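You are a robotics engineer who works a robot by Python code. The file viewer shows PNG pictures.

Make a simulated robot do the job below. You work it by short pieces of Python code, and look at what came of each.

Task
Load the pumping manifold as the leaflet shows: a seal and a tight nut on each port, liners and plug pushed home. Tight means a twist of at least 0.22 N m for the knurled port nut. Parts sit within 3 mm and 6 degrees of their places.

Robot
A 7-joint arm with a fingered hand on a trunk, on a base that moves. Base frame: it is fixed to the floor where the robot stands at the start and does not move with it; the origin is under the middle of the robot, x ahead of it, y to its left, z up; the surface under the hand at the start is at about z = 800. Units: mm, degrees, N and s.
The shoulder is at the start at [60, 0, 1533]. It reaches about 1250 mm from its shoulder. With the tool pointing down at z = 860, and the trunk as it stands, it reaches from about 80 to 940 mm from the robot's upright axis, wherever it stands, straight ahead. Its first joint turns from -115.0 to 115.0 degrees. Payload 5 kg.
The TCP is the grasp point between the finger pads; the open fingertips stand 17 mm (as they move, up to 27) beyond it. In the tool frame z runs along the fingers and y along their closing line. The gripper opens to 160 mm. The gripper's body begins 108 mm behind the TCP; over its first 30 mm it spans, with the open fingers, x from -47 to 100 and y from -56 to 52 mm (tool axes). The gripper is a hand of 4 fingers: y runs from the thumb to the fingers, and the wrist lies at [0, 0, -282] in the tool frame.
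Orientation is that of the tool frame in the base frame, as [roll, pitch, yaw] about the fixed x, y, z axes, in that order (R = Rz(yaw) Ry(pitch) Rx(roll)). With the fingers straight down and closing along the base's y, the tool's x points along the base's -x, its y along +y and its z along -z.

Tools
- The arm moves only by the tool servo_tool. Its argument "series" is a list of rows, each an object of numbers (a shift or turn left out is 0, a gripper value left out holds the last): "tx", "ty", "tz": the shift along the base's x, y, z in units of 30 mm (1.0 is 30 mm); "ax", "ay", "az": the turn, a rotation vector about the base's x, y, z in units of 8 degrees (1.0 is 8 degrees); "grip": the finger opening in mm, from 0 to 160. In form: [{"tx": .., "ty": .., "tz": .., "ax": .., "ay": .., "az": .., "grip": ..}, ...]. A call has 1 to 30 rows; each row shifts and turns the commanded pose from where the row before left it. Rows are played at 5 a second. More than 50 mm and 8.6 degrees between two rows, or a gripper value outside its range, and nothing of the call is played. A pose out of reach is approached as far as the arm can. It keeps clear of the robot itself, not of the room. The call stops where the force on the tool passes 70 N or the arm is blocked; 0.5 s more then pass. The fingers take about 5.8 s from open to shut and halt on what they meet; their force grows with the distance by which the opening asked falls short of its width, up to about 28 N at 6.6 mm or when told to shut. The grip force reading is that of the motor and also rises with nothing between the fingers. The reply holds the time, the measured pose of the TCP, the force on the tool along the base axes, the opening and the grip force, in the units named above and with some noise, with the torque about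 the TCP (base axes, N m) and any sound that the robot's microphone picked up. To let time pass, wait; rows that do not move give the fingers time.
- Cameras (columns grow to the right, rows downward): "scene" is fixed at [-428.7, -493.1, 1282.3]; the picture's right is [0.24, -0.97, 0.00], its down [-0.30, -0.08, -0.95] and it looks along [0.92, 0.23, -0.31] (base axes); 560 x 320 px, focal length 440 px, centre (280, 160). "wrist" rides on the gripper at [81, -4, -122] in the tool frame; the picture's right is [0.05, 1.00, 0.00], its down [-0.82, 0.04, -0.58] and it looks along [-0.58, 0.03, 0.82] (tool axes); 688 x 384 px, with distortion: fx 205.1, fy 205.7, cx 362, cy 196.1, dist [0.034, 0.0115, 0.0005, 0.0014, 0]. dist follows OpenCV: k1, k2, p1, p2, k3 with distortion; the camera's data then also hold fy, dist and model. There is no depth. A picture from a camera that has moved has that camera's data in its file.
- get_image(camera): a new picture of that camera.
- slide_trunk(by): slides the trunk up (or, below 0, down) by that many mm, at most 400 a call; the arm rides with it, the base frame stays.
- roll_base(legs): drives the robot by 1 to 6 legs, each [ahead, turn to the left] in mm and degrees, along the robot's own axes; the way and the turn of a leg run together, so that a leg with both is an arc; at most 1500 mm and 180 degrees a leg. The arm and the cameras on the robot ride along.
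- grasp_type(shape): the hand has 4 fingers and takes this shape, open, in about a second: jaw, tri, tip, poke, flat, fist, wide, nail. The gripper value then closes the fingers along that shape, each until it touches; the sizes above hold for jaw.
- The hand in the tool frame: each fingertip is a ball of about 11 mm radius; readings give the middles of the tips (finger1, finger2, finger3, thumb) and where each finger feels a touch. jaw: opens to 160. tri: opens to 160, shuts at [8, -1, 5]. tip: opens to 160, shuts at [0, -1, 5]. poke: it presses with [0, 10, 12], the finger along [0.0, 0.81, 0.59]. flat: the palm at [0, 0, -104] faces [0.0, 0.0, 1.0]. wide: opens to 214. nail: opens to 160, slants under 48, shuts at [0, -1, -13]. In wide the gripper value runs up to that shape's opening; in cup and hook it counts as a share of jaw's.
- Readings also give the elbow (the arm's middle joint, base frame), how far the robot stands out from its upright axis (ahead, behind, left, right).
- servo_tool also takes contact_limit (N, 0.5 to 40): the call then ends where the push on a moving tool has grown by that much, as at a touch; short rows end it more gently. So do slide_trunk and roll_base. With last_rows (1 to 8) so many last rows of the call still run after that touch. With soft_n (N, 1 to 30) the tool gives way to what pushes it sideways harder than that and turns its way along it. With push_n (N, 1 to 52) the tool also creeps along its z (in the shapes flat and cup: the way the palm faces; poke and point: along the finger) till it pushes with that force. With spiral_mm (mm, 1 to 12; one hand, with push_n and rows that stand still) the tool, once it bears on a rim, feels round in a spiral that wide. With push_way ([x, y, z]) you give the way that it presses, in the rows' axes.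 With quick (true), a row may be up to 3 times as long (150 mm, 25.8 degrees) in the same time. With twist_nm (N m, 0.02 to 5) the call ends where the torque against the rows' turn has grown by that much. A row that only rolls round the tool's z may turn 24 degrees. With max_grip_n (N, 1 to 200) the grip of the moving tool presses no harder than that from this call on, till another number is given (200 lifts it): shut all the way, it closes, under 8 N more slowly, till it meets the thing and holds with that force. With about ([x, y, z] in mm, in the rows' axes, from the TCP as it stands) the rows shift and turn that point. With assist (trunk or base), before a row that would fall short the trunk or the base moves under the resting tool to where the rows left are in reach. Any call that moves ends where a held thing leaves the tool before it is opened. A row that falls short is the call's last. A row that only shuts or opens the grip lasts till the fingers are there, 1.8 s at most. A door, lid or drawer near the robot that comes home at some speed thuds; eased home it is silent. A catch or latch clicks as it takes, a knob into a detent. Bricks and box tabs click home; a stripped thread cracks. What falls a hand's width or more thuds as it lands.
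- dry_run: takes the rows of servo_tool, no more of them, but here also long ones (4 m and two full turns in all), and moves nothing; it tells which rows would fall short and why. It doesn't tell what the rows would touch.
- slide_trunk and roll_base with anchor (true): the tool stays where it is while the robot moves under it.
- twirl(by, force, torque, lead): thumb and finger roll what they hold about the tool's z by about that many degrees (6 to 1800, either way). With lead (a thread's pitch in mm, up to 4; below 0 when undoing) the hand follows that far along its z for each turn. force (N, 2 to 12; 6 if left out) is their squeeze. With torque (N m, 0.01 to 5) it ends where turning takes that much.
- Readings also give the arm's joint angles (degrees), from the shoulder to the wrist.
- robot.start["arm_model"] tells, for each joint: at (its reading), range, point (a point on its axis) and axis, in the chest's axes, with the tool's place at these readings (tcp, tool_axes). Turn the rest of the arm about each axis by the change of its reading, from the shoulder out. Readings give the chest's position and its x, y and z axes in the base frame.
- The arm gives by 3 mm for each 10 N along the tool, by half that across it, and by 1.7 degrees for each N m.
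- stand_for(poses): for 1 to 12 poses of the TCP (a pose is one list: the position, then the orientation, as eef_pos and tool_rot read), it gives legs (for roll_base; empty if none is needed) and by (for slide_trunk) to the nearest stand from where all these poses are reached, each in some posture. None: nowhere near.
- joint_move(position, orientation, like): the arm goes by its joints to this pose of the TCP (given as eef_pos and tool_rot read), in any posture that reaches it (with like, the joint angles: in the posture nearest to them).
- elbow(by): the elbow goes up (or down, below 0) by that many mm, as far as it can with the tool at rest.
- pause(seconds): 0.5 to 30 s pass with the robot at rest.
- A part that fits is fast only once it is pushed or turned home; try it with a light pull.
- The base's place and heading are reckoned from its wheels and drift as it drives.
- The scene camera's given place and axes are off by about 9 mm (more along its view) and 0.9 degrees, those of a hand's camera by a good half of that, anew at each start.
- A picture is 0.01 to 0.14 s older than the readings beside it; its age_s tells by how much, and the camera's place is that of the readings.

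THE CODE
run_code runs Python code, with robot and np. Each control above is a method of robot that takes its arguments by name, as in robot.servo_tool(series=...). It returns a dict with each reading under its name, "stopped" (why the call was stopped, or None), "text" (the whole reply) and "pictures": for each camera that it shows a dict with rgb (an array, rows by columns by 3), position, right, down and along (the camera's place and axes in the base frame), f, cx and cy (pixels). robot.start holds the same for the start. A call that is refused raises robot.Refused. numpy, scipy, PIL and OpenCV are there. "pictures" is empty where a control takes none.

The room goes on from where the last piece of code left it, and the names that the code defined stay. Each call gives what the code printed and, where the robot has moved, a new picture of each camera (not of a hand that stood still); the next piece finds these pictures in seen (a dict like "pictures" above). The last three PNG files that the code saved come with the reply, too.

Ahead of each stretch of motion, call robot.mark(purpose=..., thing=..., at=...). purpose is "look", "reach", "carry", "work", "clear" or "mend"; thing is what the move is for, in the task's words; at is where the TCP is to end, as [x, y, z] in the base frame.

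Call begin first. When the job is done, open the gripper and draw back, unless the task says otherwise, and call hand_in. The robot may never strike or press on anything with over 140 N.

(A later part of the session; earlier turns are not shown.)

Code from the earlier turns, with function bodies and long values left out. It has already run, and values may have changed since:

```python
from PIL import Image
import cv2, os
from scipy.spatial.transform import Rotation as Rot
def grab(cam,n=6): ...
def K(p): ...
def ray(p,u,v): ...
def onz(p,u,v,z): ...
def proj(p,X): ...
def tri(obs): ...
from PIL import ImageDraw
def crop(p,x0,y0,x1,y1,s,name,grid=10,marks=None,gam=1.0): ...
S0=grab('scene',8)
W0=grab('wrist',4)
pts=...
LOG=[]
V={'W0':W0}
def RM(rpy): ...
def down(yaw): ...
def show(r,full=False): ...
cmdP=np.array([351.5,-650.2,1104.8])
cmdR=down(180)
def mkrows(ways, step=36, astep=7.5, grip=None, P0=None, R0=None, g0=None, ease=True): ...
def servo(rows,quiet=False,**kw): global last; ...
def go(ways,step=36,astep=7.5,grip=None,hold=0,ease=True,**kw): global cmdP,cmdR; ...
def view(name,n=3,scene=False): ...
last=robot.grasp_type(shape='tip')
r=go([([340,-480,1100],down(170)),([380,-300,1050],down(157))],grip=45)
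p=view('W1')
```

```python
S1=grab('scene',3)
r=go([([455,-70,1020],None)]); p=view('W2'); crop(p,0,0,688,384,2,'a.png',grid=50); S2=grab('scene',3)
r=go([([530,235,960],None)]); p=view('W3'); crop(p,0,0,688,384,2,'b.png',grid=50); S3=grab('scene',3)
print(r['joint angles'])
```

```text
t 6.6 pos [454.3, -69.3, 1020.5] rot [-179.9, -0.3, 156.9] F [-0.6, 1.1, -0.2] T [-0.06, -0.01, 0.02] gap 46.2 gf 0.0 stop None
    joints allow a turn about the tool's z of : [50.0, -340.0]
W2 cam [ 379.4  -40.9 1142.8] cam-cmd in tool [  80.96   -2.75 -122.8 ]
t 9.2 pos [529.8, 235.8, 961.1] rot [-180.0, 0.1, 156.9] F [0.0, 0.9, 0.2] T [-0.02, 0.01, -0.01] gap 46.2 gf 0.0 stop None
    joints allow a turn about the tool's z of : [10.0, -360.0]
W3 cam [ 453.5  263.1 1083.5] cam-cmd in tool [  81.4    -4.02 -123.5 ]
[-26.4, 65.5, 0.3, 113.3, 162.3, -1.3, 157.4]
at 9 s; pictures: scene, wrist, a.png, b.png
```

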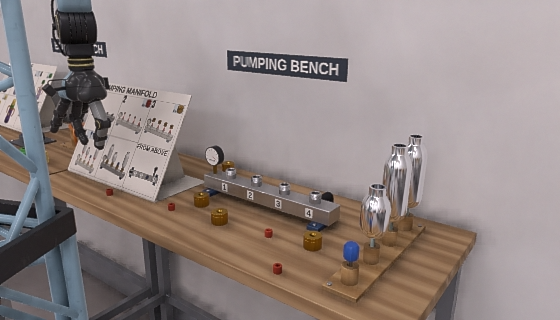

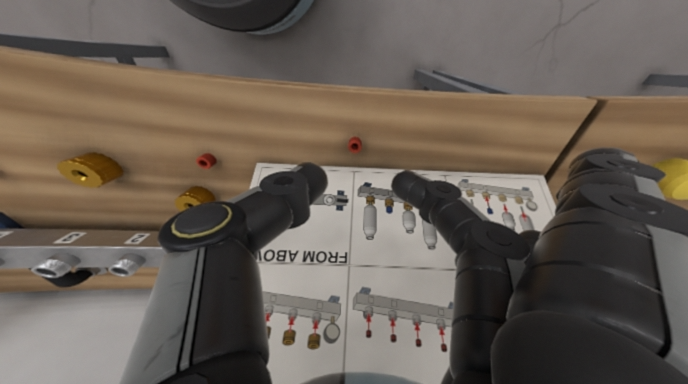

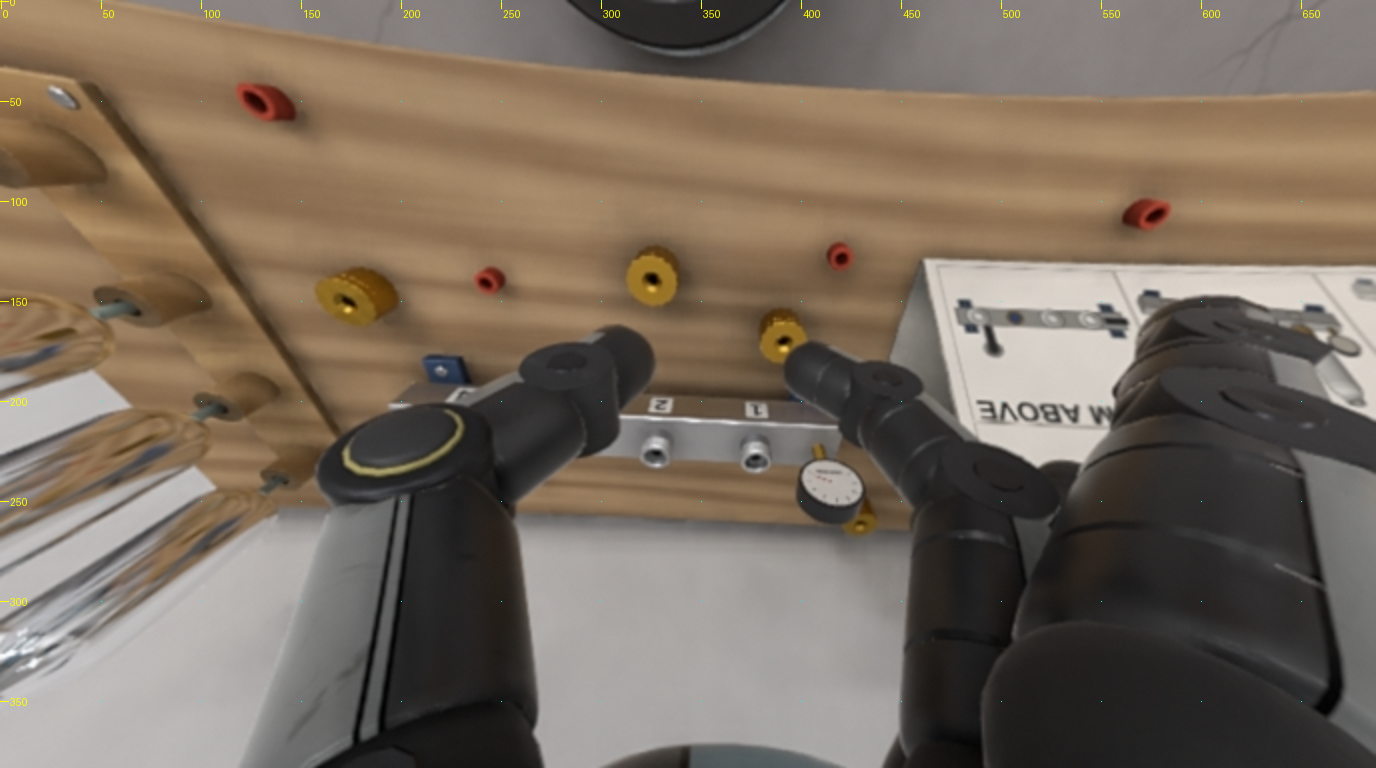

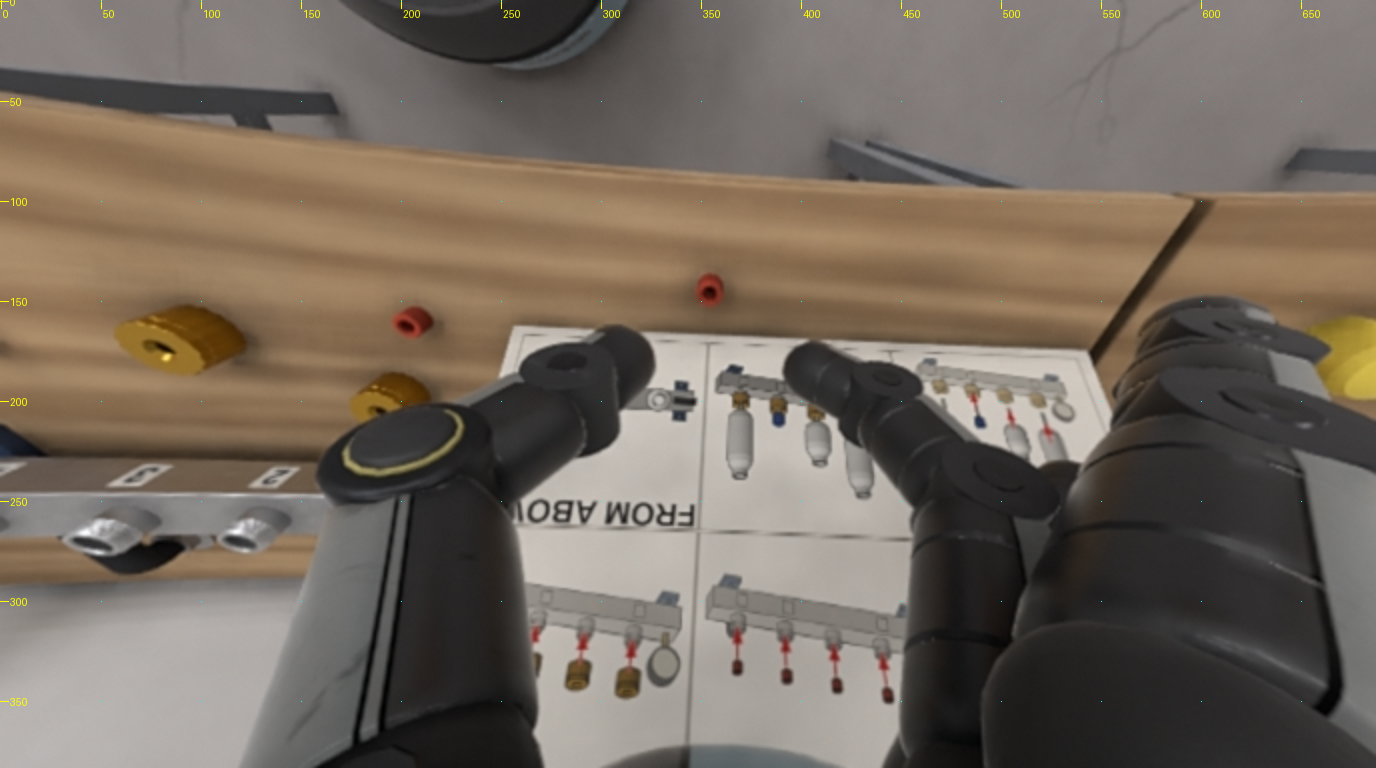

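```python
OBS={
'sA':{'W0':(564.2,72.3),'W1':(326.6,52.8),'W2':(128,49.5)},
'sB':{'W1':(389,132.3),'W2':(242.8,140.5)},
'sC':{'W0':(660.3,190.3),'W1':(571.5,116),'W2':(420.2,128.5),'W3':(203,161.7)},
'sD':{'W2':(577,106.5),'W3':(354.3,145.6)},
'nA':{'W1':(328.2,142.7),'W2':(172.3,150.8)},
'nB':{'W0':(606.2,176.7),'W1':(475.7,129.8),'W2':(325.2,140.2),'W3':(78.5,174.7)},
'nC':{'W1':(528,159.6),'W2':(391.7,171)},
'nD':{'W2':(429.2,262.3)},
'p1':{'W1':(507.3,216.3),'W2':(377.7,229.8)},
'p2':{'W2':(326.7,227.8),'W3':(119,270.6)},
'p3':{'W1':(409.5,212.3),'W3':(45,270.5)},
'p4':{'W1':(361.2,210.2)},
'screw1':{'W0':(507,48.3),'W1':(251.5,56.7),'W2':(30.5,47.8)},
'foot':{'W0':(486.3,174),'W1':(350.7,174.7),'W2':(220,185)},
'leafc':{'W1':(612.3,115.8),'W2':(461.5,129.2),'W3':(256.8,162.8)},
}
X0={}
for k,o in OBS.items():
    if len(o)>1:
        X0[k],e=tri([(V[n],*uv) for n,uv in o.items()]); print(k,X0[k],e)
X0['p4']=onz(V['W1'],361.2,210.2,X0['p3'][2]); X0['nD']=onz(V['W2'],429.2,262.3,X0['nB'][2]); print(X0['p4'],X0['nD'])
def rect(p,C,half=30,res=0.2):
    n=int(2*half/res); a=(np.arange(n)-(n-1)/2)*res
    # picture: right = -y, up = +x
    gy,gx=np.meshgrid(-a,-a); X=np.stack([C[0]+gx,C[1]+gy,np.full_like(gx,C[2])],-1).reshape(-1,3)
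    uv=proj(p,X).reshape(n,n,2).astype(np.float32)
    return cv2.remap(p['rgb'].astype(np.float32),uv[...,0],uv[...,1],cv2.INTER_CUBIC)
def montage(items,name,half=30,res=0.25,cols=6):
    ts=[]
    for lab,p,C,rs in items:
        I=Image.fromarray(np.clip(rect(p,C,half,res),0,255).astype(np.uint8)); d=ImageDraw.Draw(I); c=(I.size[0]-1)/2
        for rr in rs:
            for t in np.linspace(0,2*np.pi,36,endpoint=False): d.point([c+rr/res*np.cos(t)+.5,c+rr/res*np.sin(t)+.5],fill=(0,255,0))
        d.point([c+.5,c+.5],fill=(0,255,0)); d.text((2,2),lab,fill=(255,255,0)); ts.append(I)
    n=ts[0].size[0]; M=Image.new('RGB',(n*min(cols,len(ts)),n*((len(ts)+cols-1)//cols)))
    for i,I in enumerate(ts): M.paste(I,(n*(i%cols),n*(i//cols)))
    M.save(name)
RAD={'s':[4.5,8.5],'n':[5.5,20],'p':[9,13]}
it=[(k+' '+n,V[n],onz(V[n],*uv,X0[k][2]),RAD[k[0]]) for k,o in OBS.items() if len(k)==2 for n,uv in o.items()]
montage(it,'a.png')
```

```text
sA [ 291.16 -318.69  814.91] [2.8, 1.7, 3.8]
sB [ 428.03 -266.55  813.57] [2.4, 2.4]
sC [504.87   8.52 818.24] [4.9, 2.5, 1.9, 5.8]
sD [548.8  216.84 821.29] [1.7, 1.7]
nA [ 404.12 -370.51  827.68] [2.4, 2.4]
nB [ 467.4 -135.   832.5] [5.9, 2.1, 2.5, 5.6]
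nC [556.4  -51.42 829.44] [2.1, 2.1]
p1 [ 637.21 -105.26  874.15] [1.1, 1.1]
p2 [ 595.1  -186.79  877.62] [1.3, 1.3]
p3 [ 561.07 -272.46  876.3 ] [3.7, 3.7]
screw1 [ 260.45 -422.78  810.75] [3.2, 1.5, 3.3]
foot [ 484.91 -362.11  813.12] [2.2, 0.8, 2.9]
leafc [530.81  71.08 810.28] [3.8, 0.9, 3.7]
[ 530.26 -355.78  876.3 ] [816.98 -32.79 832.5 ]
at 9 s; pictures: a.png
```

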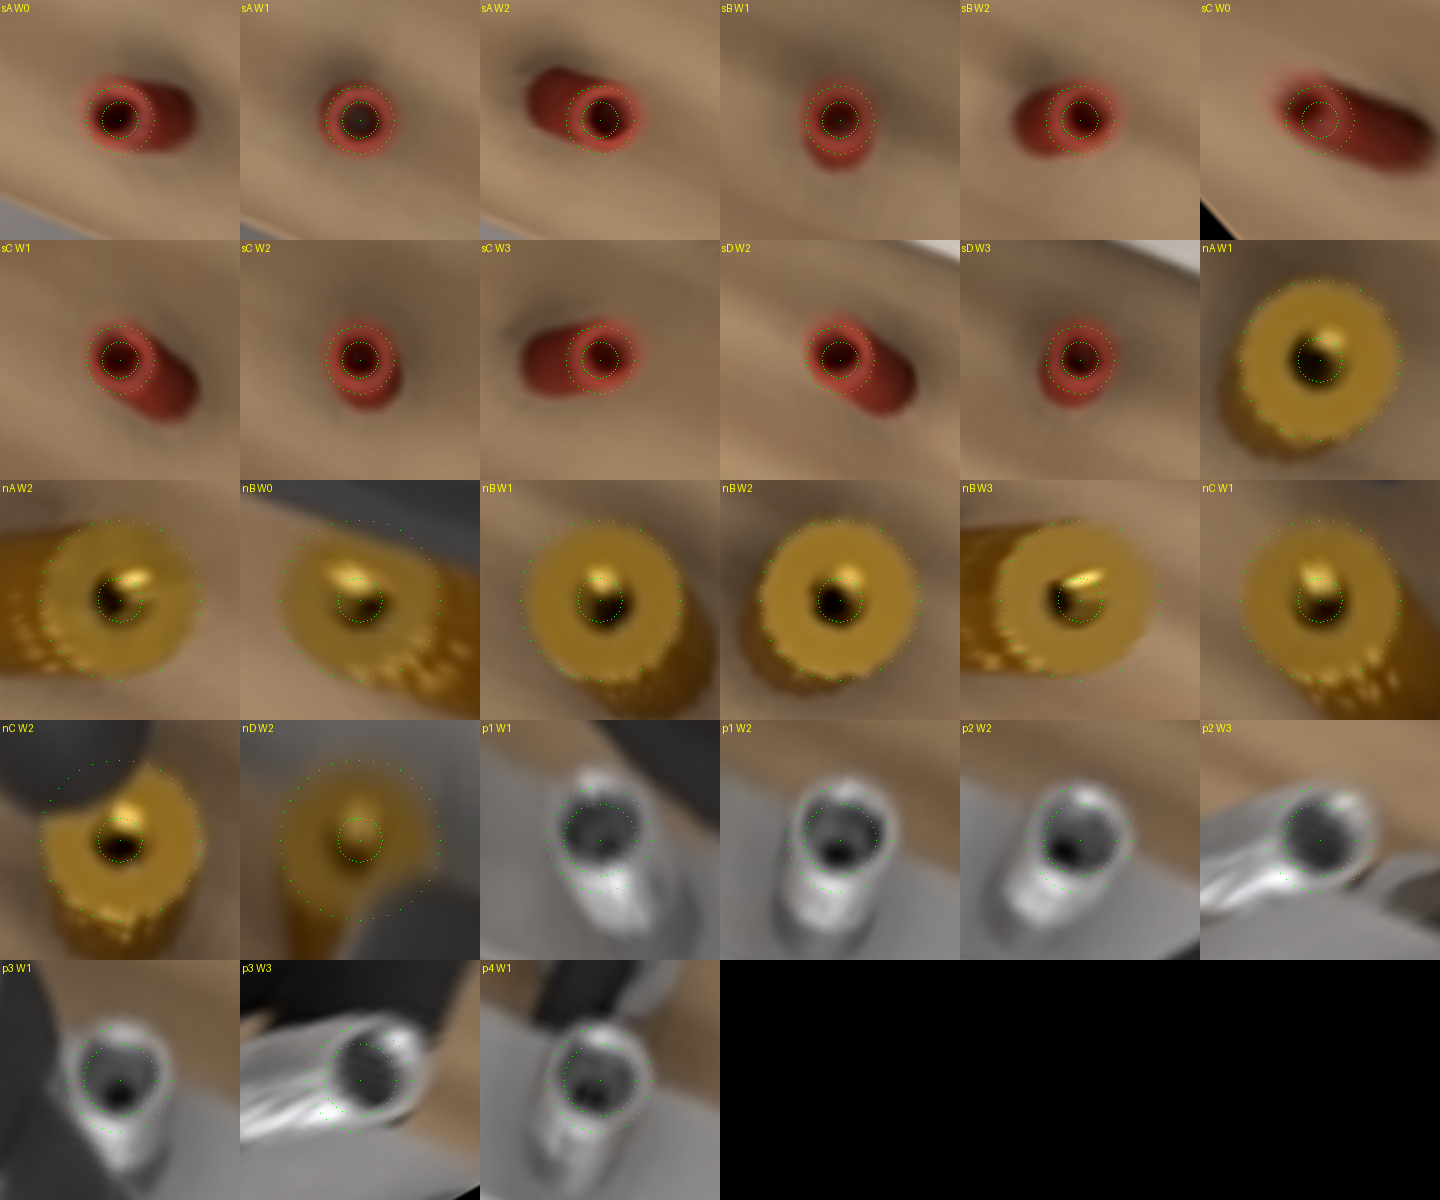

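```python
from scipy.optimize import least_squares, minimize
from scipy.ndimage import map_coordinates
def samp(p,X):
    uv=proj(p,X.reshape(-1,3)); im=p['rgb']
    return np.stack([map_coordinates(im[...,c],[uv[:,1],uv[:,0]],order=1,mode='nearest') for c in range(3)],-1).reshape(X.shape[:-1]+(3,))
def ringfit(p,C,kind,ang=(0,360),rng=4):
    th=np.radians(np.linspace(ang[0],ang[1],72,endpoint=False)); E=np.stack([np.cos(th),np.sin(th),0*th],-1)
    def sc(d):
        c=C+np.r_[d,0]
        f=lambda r: samp(p,c+E*r)
        if kind=='s':
            return -(f(6.0)[:,0].mean()+f(6.7)[:,0].mean()-f(3.7)[:,0].mean()-f(3.0)[:,0].mean() +  ((f(7.8)-f(9.8))@np.array([1,-1,0])).mean())
        if kind=='n':
            return -((f(18.5)-f(21.5))@np.array([.5,.7,-1.])).mean()
        if kind=='p':
            return -(np.minimum(f(11).mean(1),165)-np.maximum(f(8.3).mean(1),70)).mean()
    g=np.arange(-rng,rng+.1,1.0); b=min(((sc(np.array([x,y])),x,y) for x in g for y in g))
    s=minimize(sc,np.array(b[1:]),method='Nelder-Mead',options=dict(xatol=.02,fatol=.01,initial_simplex=np.array(b[1:])+np.array([[0,0],[.5,0],[0,.5]])))
    return C+np.r_[s.x,0]
for k,o in OBS.items():
    if len(k)==2:
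        for n,uv in list(o.items()):
            C=onz(V[n],*uv,X0[k][2]); C2=ringfit(V[n],C,k[0]); o[n]=tuple(proj(V[n],C2)[0])
SOBS={'sA':(277,264.7),'sB':(268.2,229.6),'sC':(170.8,203.7),'sD':(109,189),'nA':(312.3,233.7),'nB':(219,210.4),'nC':(201,193.7),'nD':(227.6,162.4),
'p1':(230.6,169.0),'p2':(256,176.1),'p3':(284.2,183.8),'p4':(315,192.4),'screw1':(328.9,283),'foot':(313.8,224),'leafc':(154,201.5),
'plug':(350.9,243),'short':(377.2,186.2),'tall1':(399.3,144.8),'tall2':(415.6,135.6),'screw2':(419,225.2),'foot1':(207.3,190)}
OBS.update({'plug':{'W0':(505.5,63.8),'W1':(213.5,85.5)},'short':{'W0':(481.5,143.7),'W1':(192.7,184.3)},'tall1':{'W0':(448.6,221.5)},'tall2':{'W0':(408.8,261.8)},'screw2':{'W0':(377.5,191.8)},'foot1':{'W1':(524.5,184)}})
for k in OBS:
    if k not in X0: X0[k]=tri([(S0,*SOBS[k])]+[(V[n],*uv) for n,uv in OBS[k].items()])[0]
def corr(p,c):
    R=np.array([p['right'],p['down'],p['along']]).T; U,_,Vt=np.linalg.svd(R); R=U@Vt
    R2=R@Rot.from_rotvec(np.radians(c[:3])).as_matrix()
    q=dict(p); q['right'],q['down'],q['along']=R2.T; q['position']=np.array(p['position'])+R@c[3:6]
    if len(c)>6: q['cx']=p['cx']+c[6]; q['cy']=p['cy']+c[7]; q['f']=p['f']*(1+c[8]/100); q['fy']=p.get('fy',p['f'])*(1+c[8]/100)
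    return q
EXTRA=[]
def BA(verbose=True,vs=(0.05,0.3)):
    global CW,CS,X
    ks=list(OBS); vn=sorted({n for o in OBS.values() for n in o})
    def unpack(x): return x[:9],x[9:15],{k:x[15+3*i:18+3*i] for i,k in enumerate(ks)},{n:x[15+3*len(ks)+6*i:21+3*len(ks)+6*i] for i,n in enumerate(vn)}
    def res(x,rep=False):
        cw,cs,P,dv=unpack(x); out=[cw[:3]/.5,cw[3:6]/3,cw[6:8]/.5,cw[8:9]/.2,cs[:3]/.8,cs[3:]/8]
        for n in vn:
            q=corr(corr(V[n],cw),dv[n]); kk=[k for k in ks if n in OBS[k]]
            e=proj(q,[P[k] for k in kk])-np.array([OBS[k][n] for k in kk]); out+= [e.ravel()/.3,dv[n][:3]/vs[0],dv[n][3:]/vs[1]]
            if rep: print(n,dv[n],{k:tuple(np.round(a,1).tolist()) for k,a in zip(kk,e)})
        kk=[k for k in ks if k in SOBS]; e=proj(corr(S0,cs),[P[k] for k in kk])-np.array([SOBS[k] for k in kk]); out.append(e.ravel()/.3)
        if rep: print('S',{k:tuple(np.round(a,1).tolist()) for k,a in zip(kk,e)})
        for g in (['sA','sB','sC','sD'],['nA','nB','nC','nD'],['p1','p2','p3','p4'],['tall1','tall2'],['screw1','screw2'],['foot','foot1']):
            z=np.array([P[k][2] for k in g]); out.append((z-z.mean())/.1)
        out.append((P['p1']-2*P['p2']+P['p3'])/.1); out.append((P['p2']-2*P['p3']+P['p4'])/.1)
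        out.append((P['plug']-2*P['short']+P['tall1'])[:2]/2); out.append((P['short']-2*P['tall1']+P['tall2'])[:2]/3)
        for f in EXTRA: out.append(f(cw,cs,P))
        return np.concatenate(out)
    x0=np.r_[np.zeros(15),np.concatenate([X0[k] for k in ks]),np.zeros(6*len(vn))]
    s=least_squares(res,x0,loss='soft_l1',f_scale=2)
    CW,CS,X,dv=unpack(s.x); sd=np.sqrt(np.diag(np.linalg.inv(s.jac.T@s.jac)))
    print('CW',CW,'sd',sd[:9],'CS',CS,'cost',s.cost)
    if verbose:
        res(s.x,True)
    for k in ks: print(k,X[k]); X0[k]=X[k].copy()
BA()
```

```text
CW [-0.05  0.12 -0.74  0.33  5.63  1.33 -0.17 -0.22 -0.03] sd [0.16 0.05 0.07 1.83 2.9  2.77 0.42 0.46 0.19] CS [ 0.25  0.62 -0.41  5.31  8.59  5.66] cost 49.375693869562376
W0 [-0.03  0.02  0.01  0.12  0.06 -0.04] {'sA': (-0.1, 0.1), 'sC': (0.0, -0.3), 'nB': (0.0, 0.5), 'screw1': (-0.2, -0.4), 'foot': (0.1, 0.7), 'plug': (0.1, 0.3), 'short': (-0.0, -0.4), 'tall1': (0.2, 0.1), 'tall2': (-0.0, -0.0), 'screw2': (0.2, -0.1)}
W1 [ 0.03  0.01 -0.03  0.08 -0.   -0.18] {'sA': (0.3, -0.2), 'sB': (0.0, -0.1), 'sC': (-0.1, -0.0), 'nA': (0.2, -0.0), 'nB': (0.1, -0.1), 'nC': (0.2, -0.0), 'p1': (-0.2, 0.3), 'p3': (0.0, 0.0), 'p4': (-0.1, 0.2), 'screw1': (0.2, -0.2), 'foot': (-0.2, -0.1), 'leafc': (-0.1, -0.1), 'plug': (-0.6, 0.3), 'short': (0.1, 0.2), 'foot1': (0.2, -0.1)}
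W2 [-0.03 -0.09 -0.05 -0.61  0.19  0.03] {'sA': (-0.1, -0.1), 'sB': (-0.0, 0.0), 'sC': (-0.1, -0.1), 'sD': (-0.1, -0.0), 'nA': (-0.2, 0.2), 'nB': (-0.2, 0.1), 'nC': (-0.2, 0.2), 'nD': (-0.1, 0.1), 'p1': (0.0, -0.0), 'p2': (0.1, 0.1), 'screw1': (0.1, 0.1), 'foot': (0.1, -0.3), 'leafc': (-0.0, -0.0)}
W3 [ 0.03  0.05  0.07  0.25 -0.21  0.2 ] {'sC': (0.3, -0.0), 'sD': (0.0, 0.1), 'nB': (0.0, -0.0), 'p2': (0.0, -0.2), 'p3': (-0.1, -0.1), 'leafc': (0.1, -0.1)}
S {'sA': (0.2, -0.6), 'sB': (0.1, -0.3), 'sC': (0.1, -0.1), 'sD': (-0.2, 0.1), 'nA': (-0.1, 0.4), 'nB': (-0.0, 0.4), 'nC': (-0.1, 0.4), 'nD': (-0.1, -0.0), 'p1': (-0.3, 0.2), 'p2': (0.0, 0.1), 'p3': (-0.1, 0.0), 'p4': (-0.1, -0.2), 'screw1': (0.1, -0.2), 'foot': (0.2, 0.1), 'leafc': (-0.0, -0.7), 'plug': (-0.7, 1.7), 'short': (-0.1, -0.2), 'tall1': (0.3, 0.1), 'tall2': (-0.0, 0.1), 'screw2': (0.2, -0.3), 'foot1': (0.4, -0.1)}
sA [ 296.92 -322.85  821.09]
sB [ 433.51 -268.48  821.11]
sC [508.12   6.75 821.15]
sD [554.18 215.32 821.12]
nA [ 411.14 -371.35  834.17]
nB [ 471.75 -136.99  834.16]
nC [557.15 -54.26 834.16]
nD [822.4  -30.54 834.16]
p1 [ 640.57 -106.24  879.29]
p2 [ 605.79 -189.2   879.29]
p3 [ 571.   -272.16  879.28]
p4 [ 536.21 -355.11  879.27]
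screw1 [ 266.82 -427.02  816.2 ]
foot [ 489.84 -362.6   818.86]
leafc [534.91  69.53 810.84]
plug [ 285.25 -459.26  888.25]
short [ 365.14 -497.39  974.08]
tall1 [ 446.35 -533.96 1034.56]
tall2 [ 529.45 -568.56 1034.58]
screw2 [ 553.74 -600.    816.18]
foot1 [624.18 -44.79 818.85]
at 9 s; pictures: none, as the robot has not moved
```

```python
for n,p in V.items():
    R=RM(p['rot']); print(n,R.inv().apply(p['position']-p['eef']),np.round(R.inv().apply([p['right'],p['down'],p['along']]),4).tolist())
print([l['fingertips'] for l in LOG])
Rc=np.mean([RM(p['rot']).inv().apply([p['right'],p['down'],p['along']]) for p in V.values()],0)
U,_,Vt=np.linalg.svd(Rc); Rc=U@Vt
tc=np.array([81,-4,-122.3])
def toolcam(p,c=None):
    q=dict(p); q['position']=tc; q['right'],q['down'],q['along']=Rc
    return corr(q,CW if c is None else c)
def sph(q,C,r):
    d=C-q['position']; D=np.linalg.norm(d); d/=D; a=np.cross(d,[0,1,0.]); a/=np.linalg.norm(a); b=np.cross(d,a); t=np.linspace(0,2*np.pi,40)
    return proj(q,C+r/np.sqrt(1-(r/D)**2)*(np.outer(np.cos(t),a)+np.outer(np.sin(t),b)))
tips=np.mean([l['fingertips'] for l in LOG],0); print(tips)
q=toolcam(V['W3'],np.r_[CW[:3],0,0,0])
crop(V['W1'],270,140,450,230,8,'a.png',marks=np.r_[sph(q,tips[1],10),sph(q,tips[3],11)])
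t0=np.array(robot.start['fingertips'])
crop(V['W0'],170,115,550,240,4,'b.png',marks=np.concatenate([sph(q,t,10) for t in t0]))
```

```text
W0 [  81.1   -3.9 -123.7] [[0.0517, 0.9987, 0.0015], [-0.8154, 0.043, -0.5773], [-0.5766, 0.0286, 0.8165]]
W1 [  79.67   -4.17 -121.38] [[0.0527, 0.9986, -0.001], [-0.8144, 0.0425, -0.5786], [-0.5778, 0.0314, 0.8155]]
W2 [  80.68   -3.48 -121.87] [[0.0518, 0.9986, -0.0006], [-0.8143, 0.0419, -0.5789], [-0.5782, 0.0305, 0.8153]]
W3 [  80.68   -4.82 -122.54] [[0.0523, 0.9987, 0.0024], [-0.8157, 0.0442, -0.5767], [-0.5761, 0.0282, 0.817]]
[[[30.1, 125.5, -15.3], [0.1, 31.9, 6.4], [-30.9, 124.6, -14.9], [0.8, -34.8, 3.9]], [[30.1, 125.5, -15.3], [0.1, 31.9, 6.4], [-30.9, 124.6, -14.9], [0.8, -34.8, 3.9]], [[30.1, 125.5, -15.3], [0.1, 31.9, 6.4], [-30.9, 124.6, -14.9], [0.8, -34.8, 3.9]]]
[[ 30.1 125.5 -15.3]
 [  0.1  31.9   6.4]
 [-30.9 124.6 -14.9]
 [  0.8 -34.8   3.9]]
at 9 s; pictures: a.png, b.png
```

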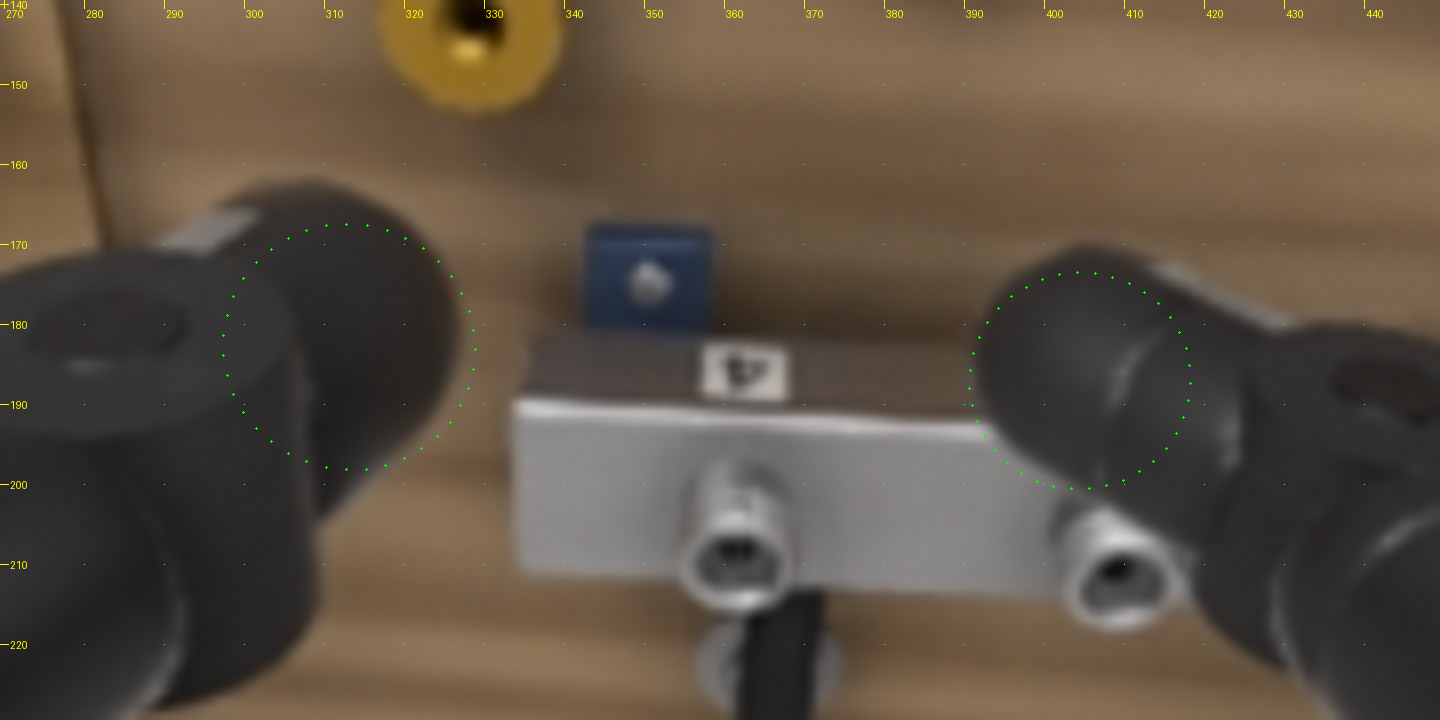

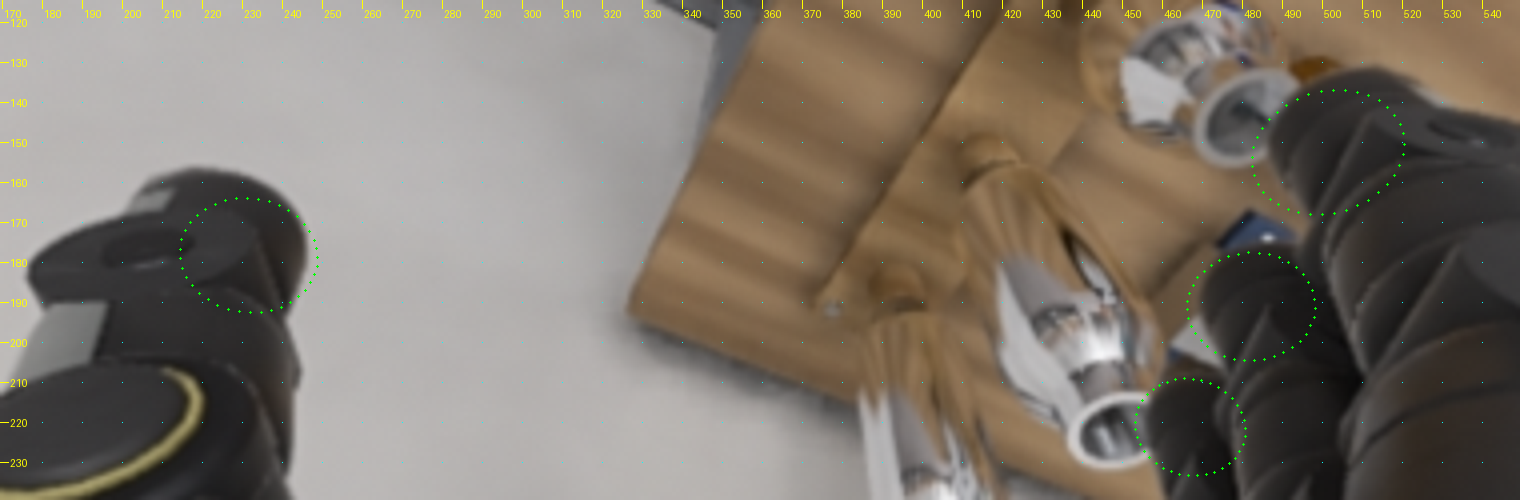

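```python
def ex_tips(cw,cs,P):
    q=toolcam(V['W1'],cw); uv=proj(q,[[0.45,-0.7,5.1]])[0]
    return np.r_[(uv-[359.1,182.5])/0.8,(cw[5]-5)/1.0]
EXTRA[:]=[ex_tips]; SOBS['plug']=(350.3,244.3)
BA(False)
r=go([([X['sD'][0]-3,X['sD'][1]+1,850],None)],grip=34,step=30)
p=view('W4'); q=corr(p,CW); C=ringfit(q,X['sD'],'s'); print(C); OBS['sD']['W4']=tuple(proj(q,C)[0])
crop(p,270,120,450,230,6,'a.png'); montage([('sD',q,C,RAD['s'])],'b.png',res=0.1); print(r['fingertips'],r['joint angles'])
```

```text
CW [-0.04  0.11 -0.73  0.92  1.66  4.76 -0.12 -0.21 -0.02] sd [0.15 0.05 0.06 0.65 0.72 0.96 0.41 0.46 0.19] CS [ 0.21  0.61 -0.39  4.59 13.04  6.02] cost 40.71586148358716
sA [ 295.8  -322.05  815.83]
sB [ 432.45 -267.68  815.85]
sC [507.14   7.65 815.89]
sD [553.24 216.29 815.87]
nA [ 410.07 -370.61  828.89]
nB [ 470.74 -136.14  828.89]
nC [556.19 -53.4  828.88]
nD [821.42 -29.74 828.88]
p1 [ 639.64 -105.43  873.99]
p2 [ 604.84 -188.42  873.99]
p3 [ 570.02 -271.41  873.98]
p4 [ 535.21 -354.39  873.97]
screw1 [ 265.66 -426.29  810.92]
foot [ 488.81 -361.9   813.52]
leafc [533.95  70.44 805.58]
plug [ 284.04 -458.37  882.57]
short [ 364.05 -496.72  968.81]
tall1 [ 445.22 -533.42 1029.4 ]
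tall2 [ 528.32 -568.05 1029.41]
screw2 [ 552.61 -599.47  810.9 ]
foot1 [623.28 -43.92 813.51]
t 10.8 pos [551.7, 220.4, 849.4] rot [179.9, 0.0, 156.9] F [0.3, 0.1, 0.0] T [0.04, 0.03, -0.02] gap 33.6 gf 0.1 stop None
    joints allow a turn about the tool's z of : [20.0, -360.0]
W4 cam [476.3 247.5 971.2] cam-cmd in tool [  79.87   -1.08 -121.2 ]
[554.62 217.35 815.87]
[[30.1, 125.5, -15.3], [-0.3, 27.4, 5.2], [-29.5, 124.3, -14.8], [0.3, -28.6, 3.7]] [-24.2, 78.3, -0.2, 102.1, 161.0, 0.4, 156.3]
at 11 s; pictures: scene, wrist, a.png, b.png
```

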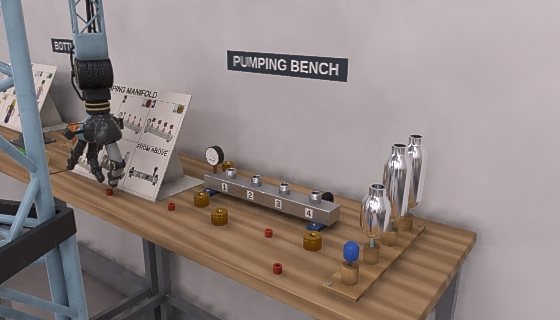

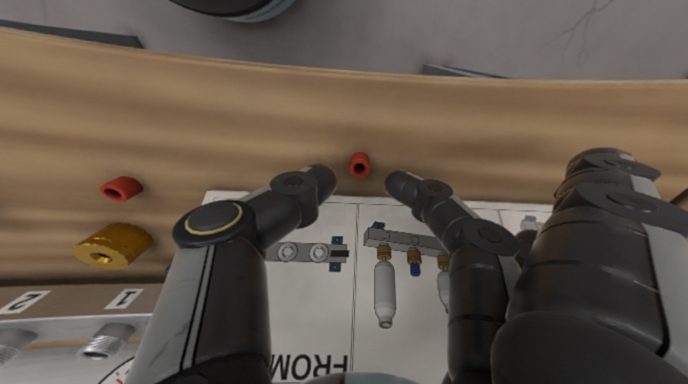

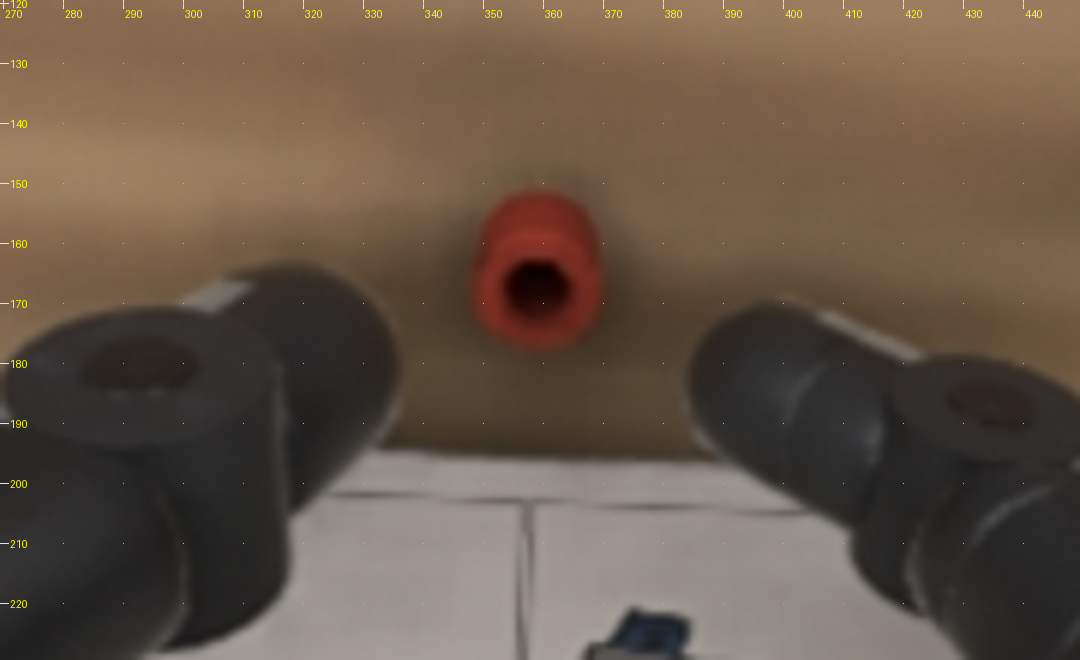

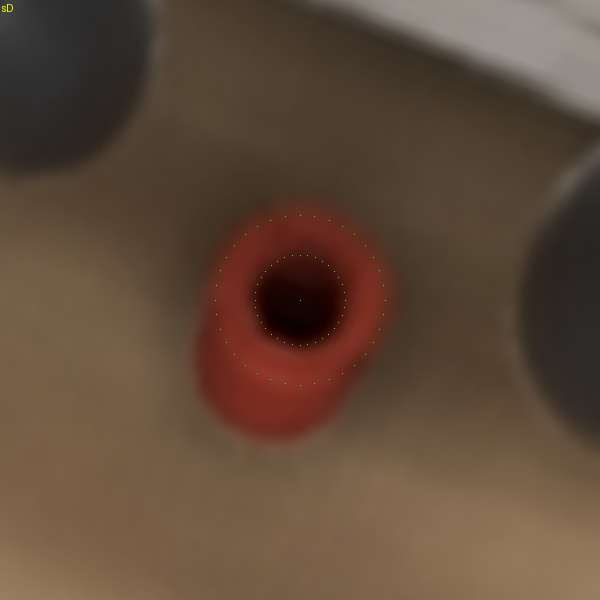

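```python
def tpose(p):
    A=np.array([p['right'],p['down'],p['along']]); R=Rot.from_matrix(A.T@Rc); return np.array(p['position'])-R.apply(tc),R
def sync(rot=True):
    global cmdP,cmdR
    p=robot.get_image(camera='wrist')['pictures']['wrist']; P,R=tpose(p); cmdP=P
    if rot: cmdR=R
    return P,R
def view(name,n=3):
    p=grab('wrist',n); p['eef']=np.array(last['eef_pos']); p['rot']=last['tool_rot']; p['cmdP']=cmdP.copy(); p['cmdR']=cmdR; p['tips']=last['fingertips']; V[name]=p
    p['P'],p['R']=tpose(p)
    print(name,'tcp',p['P'],p['R'].as_euler('xyz',degrees=True),'err',p['P']-cmdP,np.degrees((p['R']*cmdR.inv()).as_rotvec()))
    return p
for n in V: V[n]['P'],V[n]['R']=tpose(V[n])
print(sync())
tgt=np.r_[C[:2],819]-down(157).apply([0,-0.3,0])
r=go([(tgt,down(157))],step=12,contact_limit=4,hold=1)
p=view('W5'); q=corr(p,CW); C5=ringfit(q,X['sD'],'s'); print(C5,'in tool',p['R'].inv().apply(C5-p['P']))
crop(p,290,140,430,230,8,'a.png')
```

```text
(array([552.46, 219.44, 848.94]), Rotation.from_matrix(array([[-0.92,  0.39,  0.  ],
                            [ 0.39,  0.92,  0.  ],
                            [-0.  ,  0.  , -1.  ]])))
t 12.4 pos [552.1, 218.9, 821.1] rot [179.9, 0.0, 156.9] F [0.0, -0.4, -0.2] T [-0.04, 0.02, 0.01] gap 33.9 gf 0.0 stop None
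    joints allow a turn about the tool's z of : [20.0, -360.0]
W5 tcp [552.92 217.18 820.41] [-179.98    0.01  156.77] err [-1.83 -0.45  1.41] [-0.03 -0.   -0.23]
[555.12 216.88 815.87] in tool [-2.14  0.6   4.55]
at 12 s; pictures: scene, wrist, a.png
```

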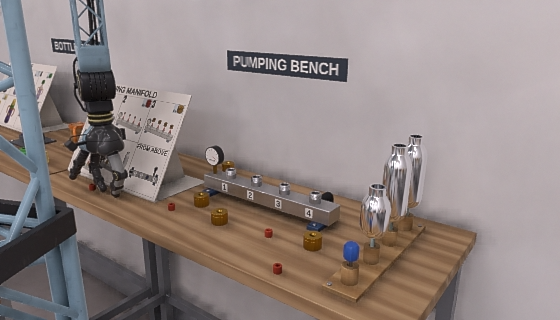

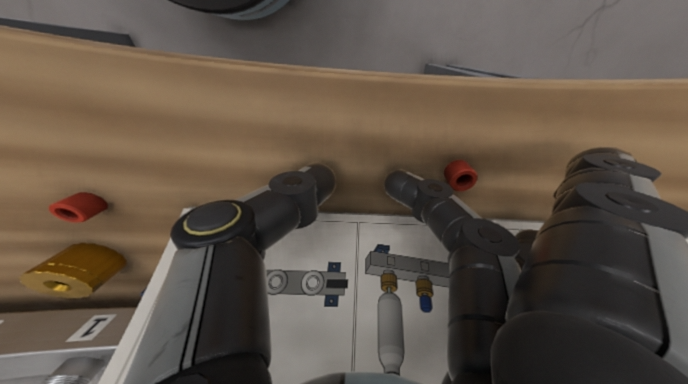

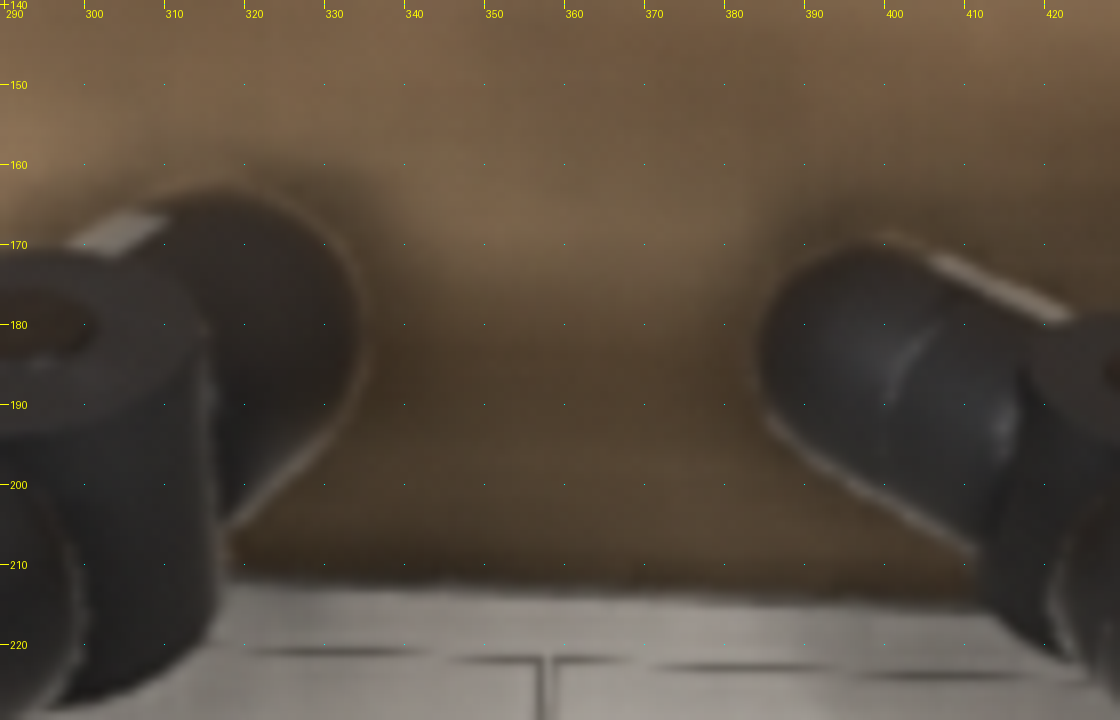

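```python
print(LOG[-1]['text'])
p=view('W5'); q=corr(p,CW); C=ringfit(q,onz(q,464,179,815.9),'s'); print(C,p['R'].inv().apply(C-p['P']))
montage([('sD',q,C,[4.5,9.2])],'b.png',res=0.1)
S5=grab('scene',4); d=dict(S5); d['rgb']=np.abs(S5['rgb']-S0['rgb'])*3; crop(d,0,60,480,320,3,'a.png',grid=0)
crop(S5,50,140,180,220,8,'c.png')
```

```text
t: 12.4
eef_pos: [552.1, 218.9, 821.1]
tool_rot: [179.9, 0.0, 156.9]
force: [0.0, -0.4, -0.2]
ft_torque: [-0.04, 0.02, 0.01]
finger_gap: 33.9
grasp_force: 0.0
shape: tip
fingertips: [[29.3, 124.4, -15.3], [-0.3, 27.4, 5.2], [-29.5, 124.3, -14.8], [0.4, -29.5, 4.1]]
joint angles: [-24.1, 81.7, -0.3, 99.0, 160.9, 0.7, 156.2]
elbow: [518.1, 204.5, 1565.2]
joints allow a turn about the tool's z of: [20.0, -360.0]
trunk travel left (down, up): [-888.0, 102.0]
robot x, y, heading: [1.9, 3.3, 0.0]
stands out: [645.0, 310.0, 362.0, 350.0]
chest position: [-1.2, 1.2, 1533.4]
chest axes: [[1.0, 0.0, -0.0003], [0.0, 1.0, -0.0002], [0.0003, 0.0002, 1.0]]
W5 tcp [552.92 217.18 820.41] [-179.98    0.01  156.77] err [-1.83 -0.45  1.41] [-0.03 -0.   -0.23]
[573.29 285.85 815.9 ] [ 8.35 71.14  4.48]
at 12 s; pictures: b.png, a.png, c.png
```

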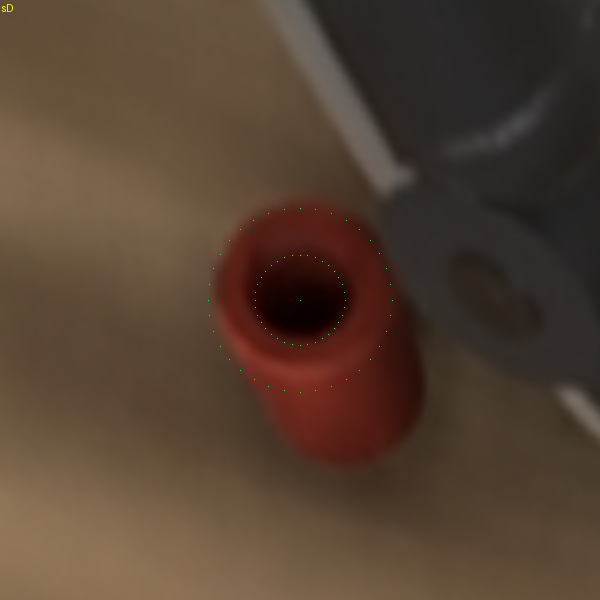

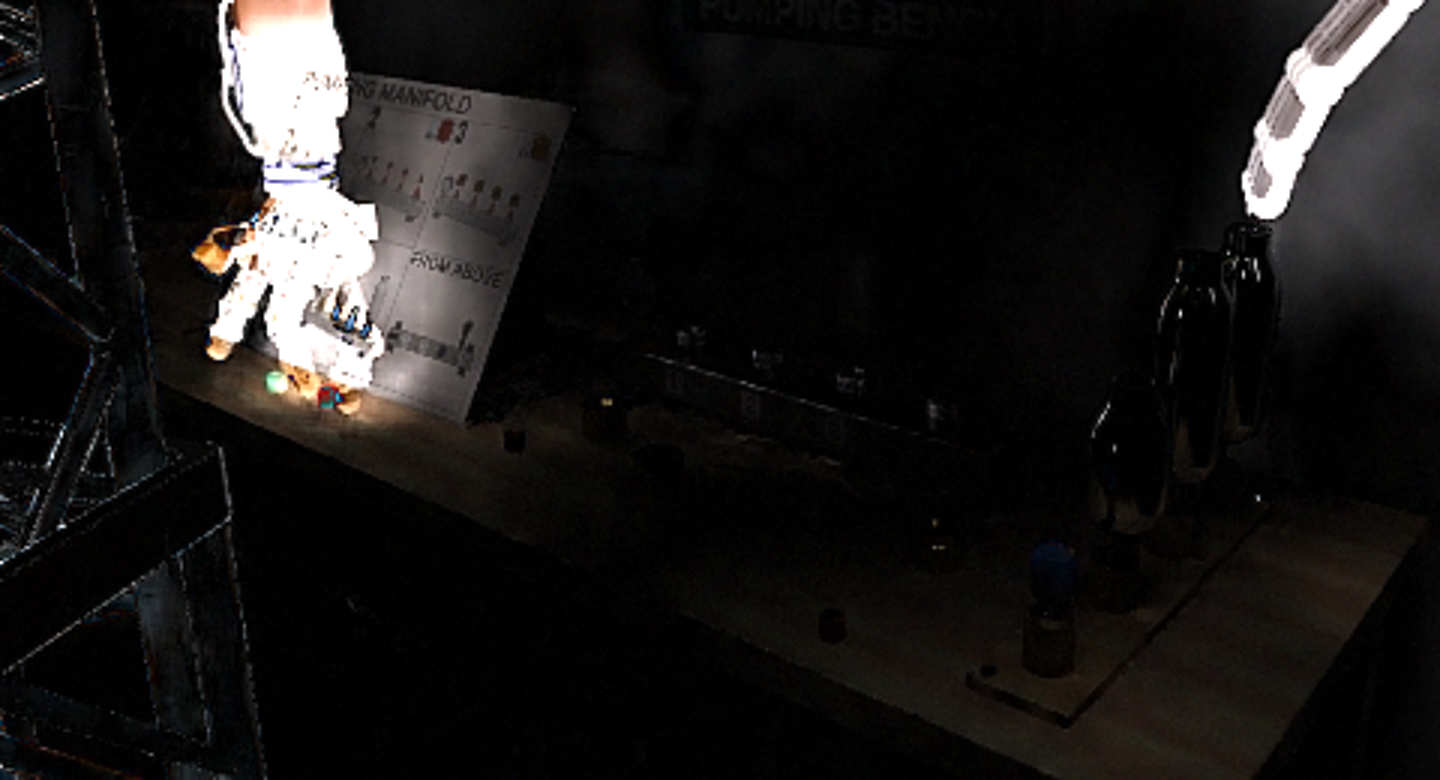

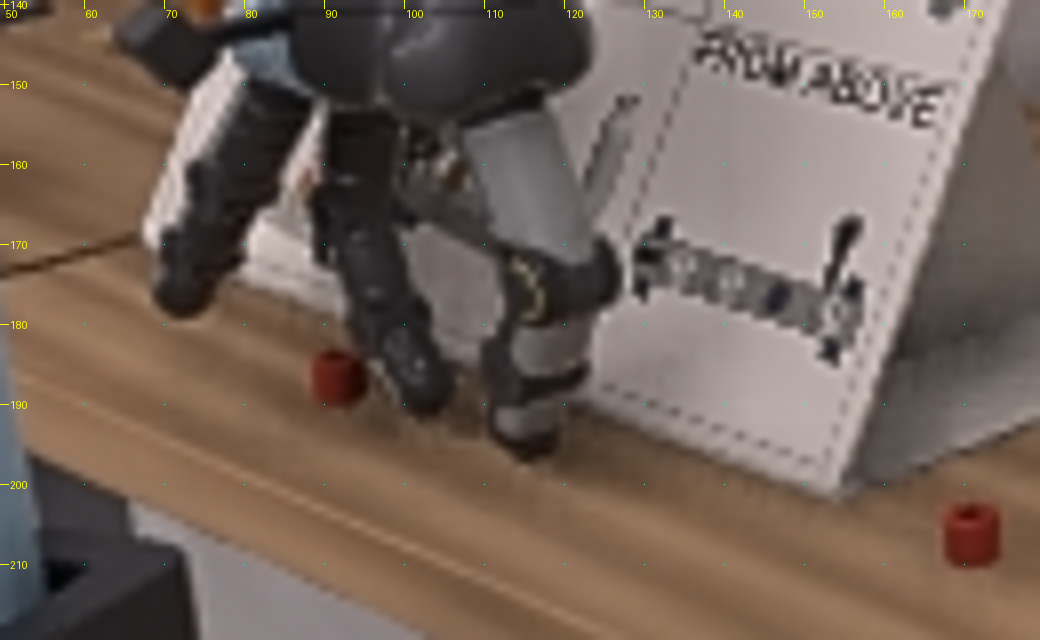

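```python
robot.mark(purpose='mend',thing='seal',at=[573,286,819])
sync()
T=np.r_[C[:2],819.0]
r=go([(cmdP+[1,5,24],None),((cmdP+T)/2+[0,0,30],down(157)),(T+[0,0,24],None)],step=22,hold=1)
p=view('W6'); q=corr(p,CW); C=ringfit(q,C,'s'); print(C,'in tool',p['R'].inv().apply(C-p['P']))
crop(p,290,140,430,230,6,'a.png',marks=proj(q,C))
```

```text
t 14.2 pos [571.3, 283.1, 842.1] rot [-179.9, 0.0, 157.4] F [-0.6, 0.2, 0.5] T [0.0, 0.02, 0.01] gap 33.9 gf 0.0 stop None
    joints allow a turn about the tool's z of : [10.0, -360.0]
W6 tcp [571.8  284.59 843.83] [-179.85    0.03  157.28] err [-1.5  -1.25  0.83] [-0.15  0.03  0.28]
[574.11 285.52 815.9 ] in tool [-1.76  1.82 27.93]
at 14 s; pictures: scene, wrist, a.png
```

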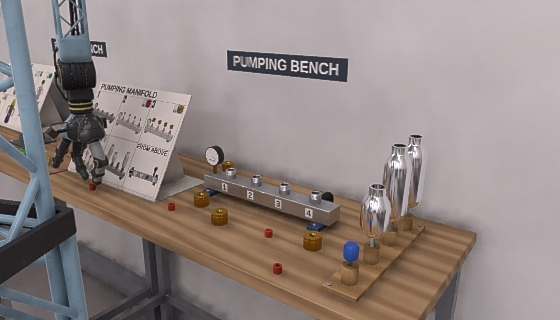

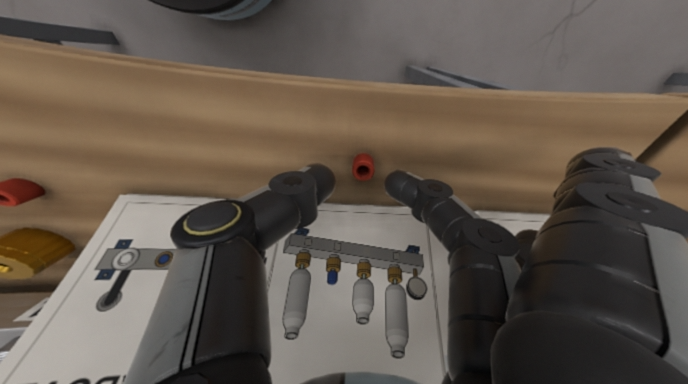

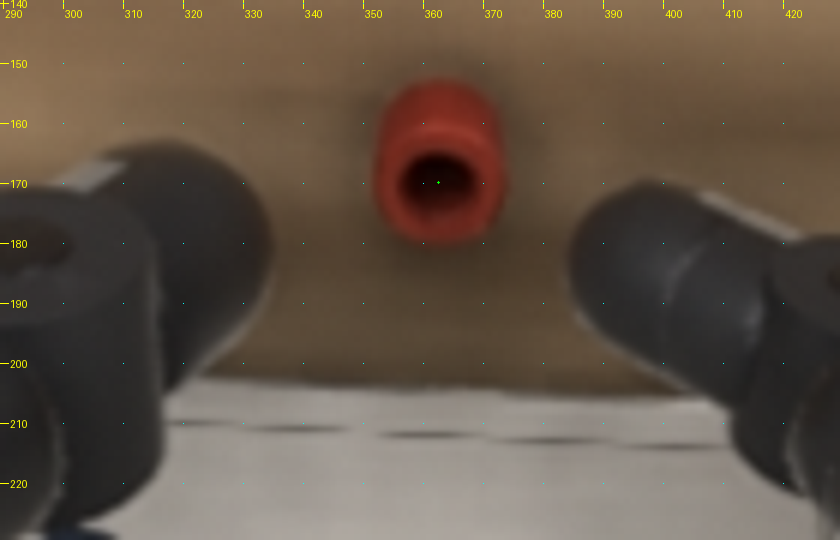

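```python
robot.mark(purpose='reach',thing='seal',at=[574,286,819])
sync(False)
r=go([(np.r_[C[:2],818.5]+[.2,.3,0],None)],step=12,contact_limit=4,hold=1)
p=view('W7'); q=corr(p,CW); C=ringfit(q,C,'s'); print(C,'in tool',p['R'].inv().apply(C-p['P']))
crop(p,290,140,430,230,6,'a.png',marks=proj(q,C))
```

```text
t 16.2 pos [574.6, 287.3, 819.3] rot [-180.0, 0.1, 157.4] F [-0.1, -0.2, 0.9] T [0.01, 0.0, -0.04] gap 34.2 gf 0.0 stop stopped in row 5: the force on the tool changed by as much as was asked; the commanded pose now lies on the row's line, as far along as the tool got
    joints allow a turn about the tool's z of : [10.0, -360.0]
    stopped in row 5 : the force on the tool changed by as much as was asked; the commanded pose now lies on the row's line, as far along as the tool got
W7 tcp [574.66 286.34 819.69] [-179.97   -0.01  157.35] err [ 0.06 -0.96  0.39] [-0.03  0.02  0.35]
[573.72 285.5  815.9 ] in tool [ 0.54 -1.13  3.79]
at 16 s; pictures: scene, wrist, a.png
```

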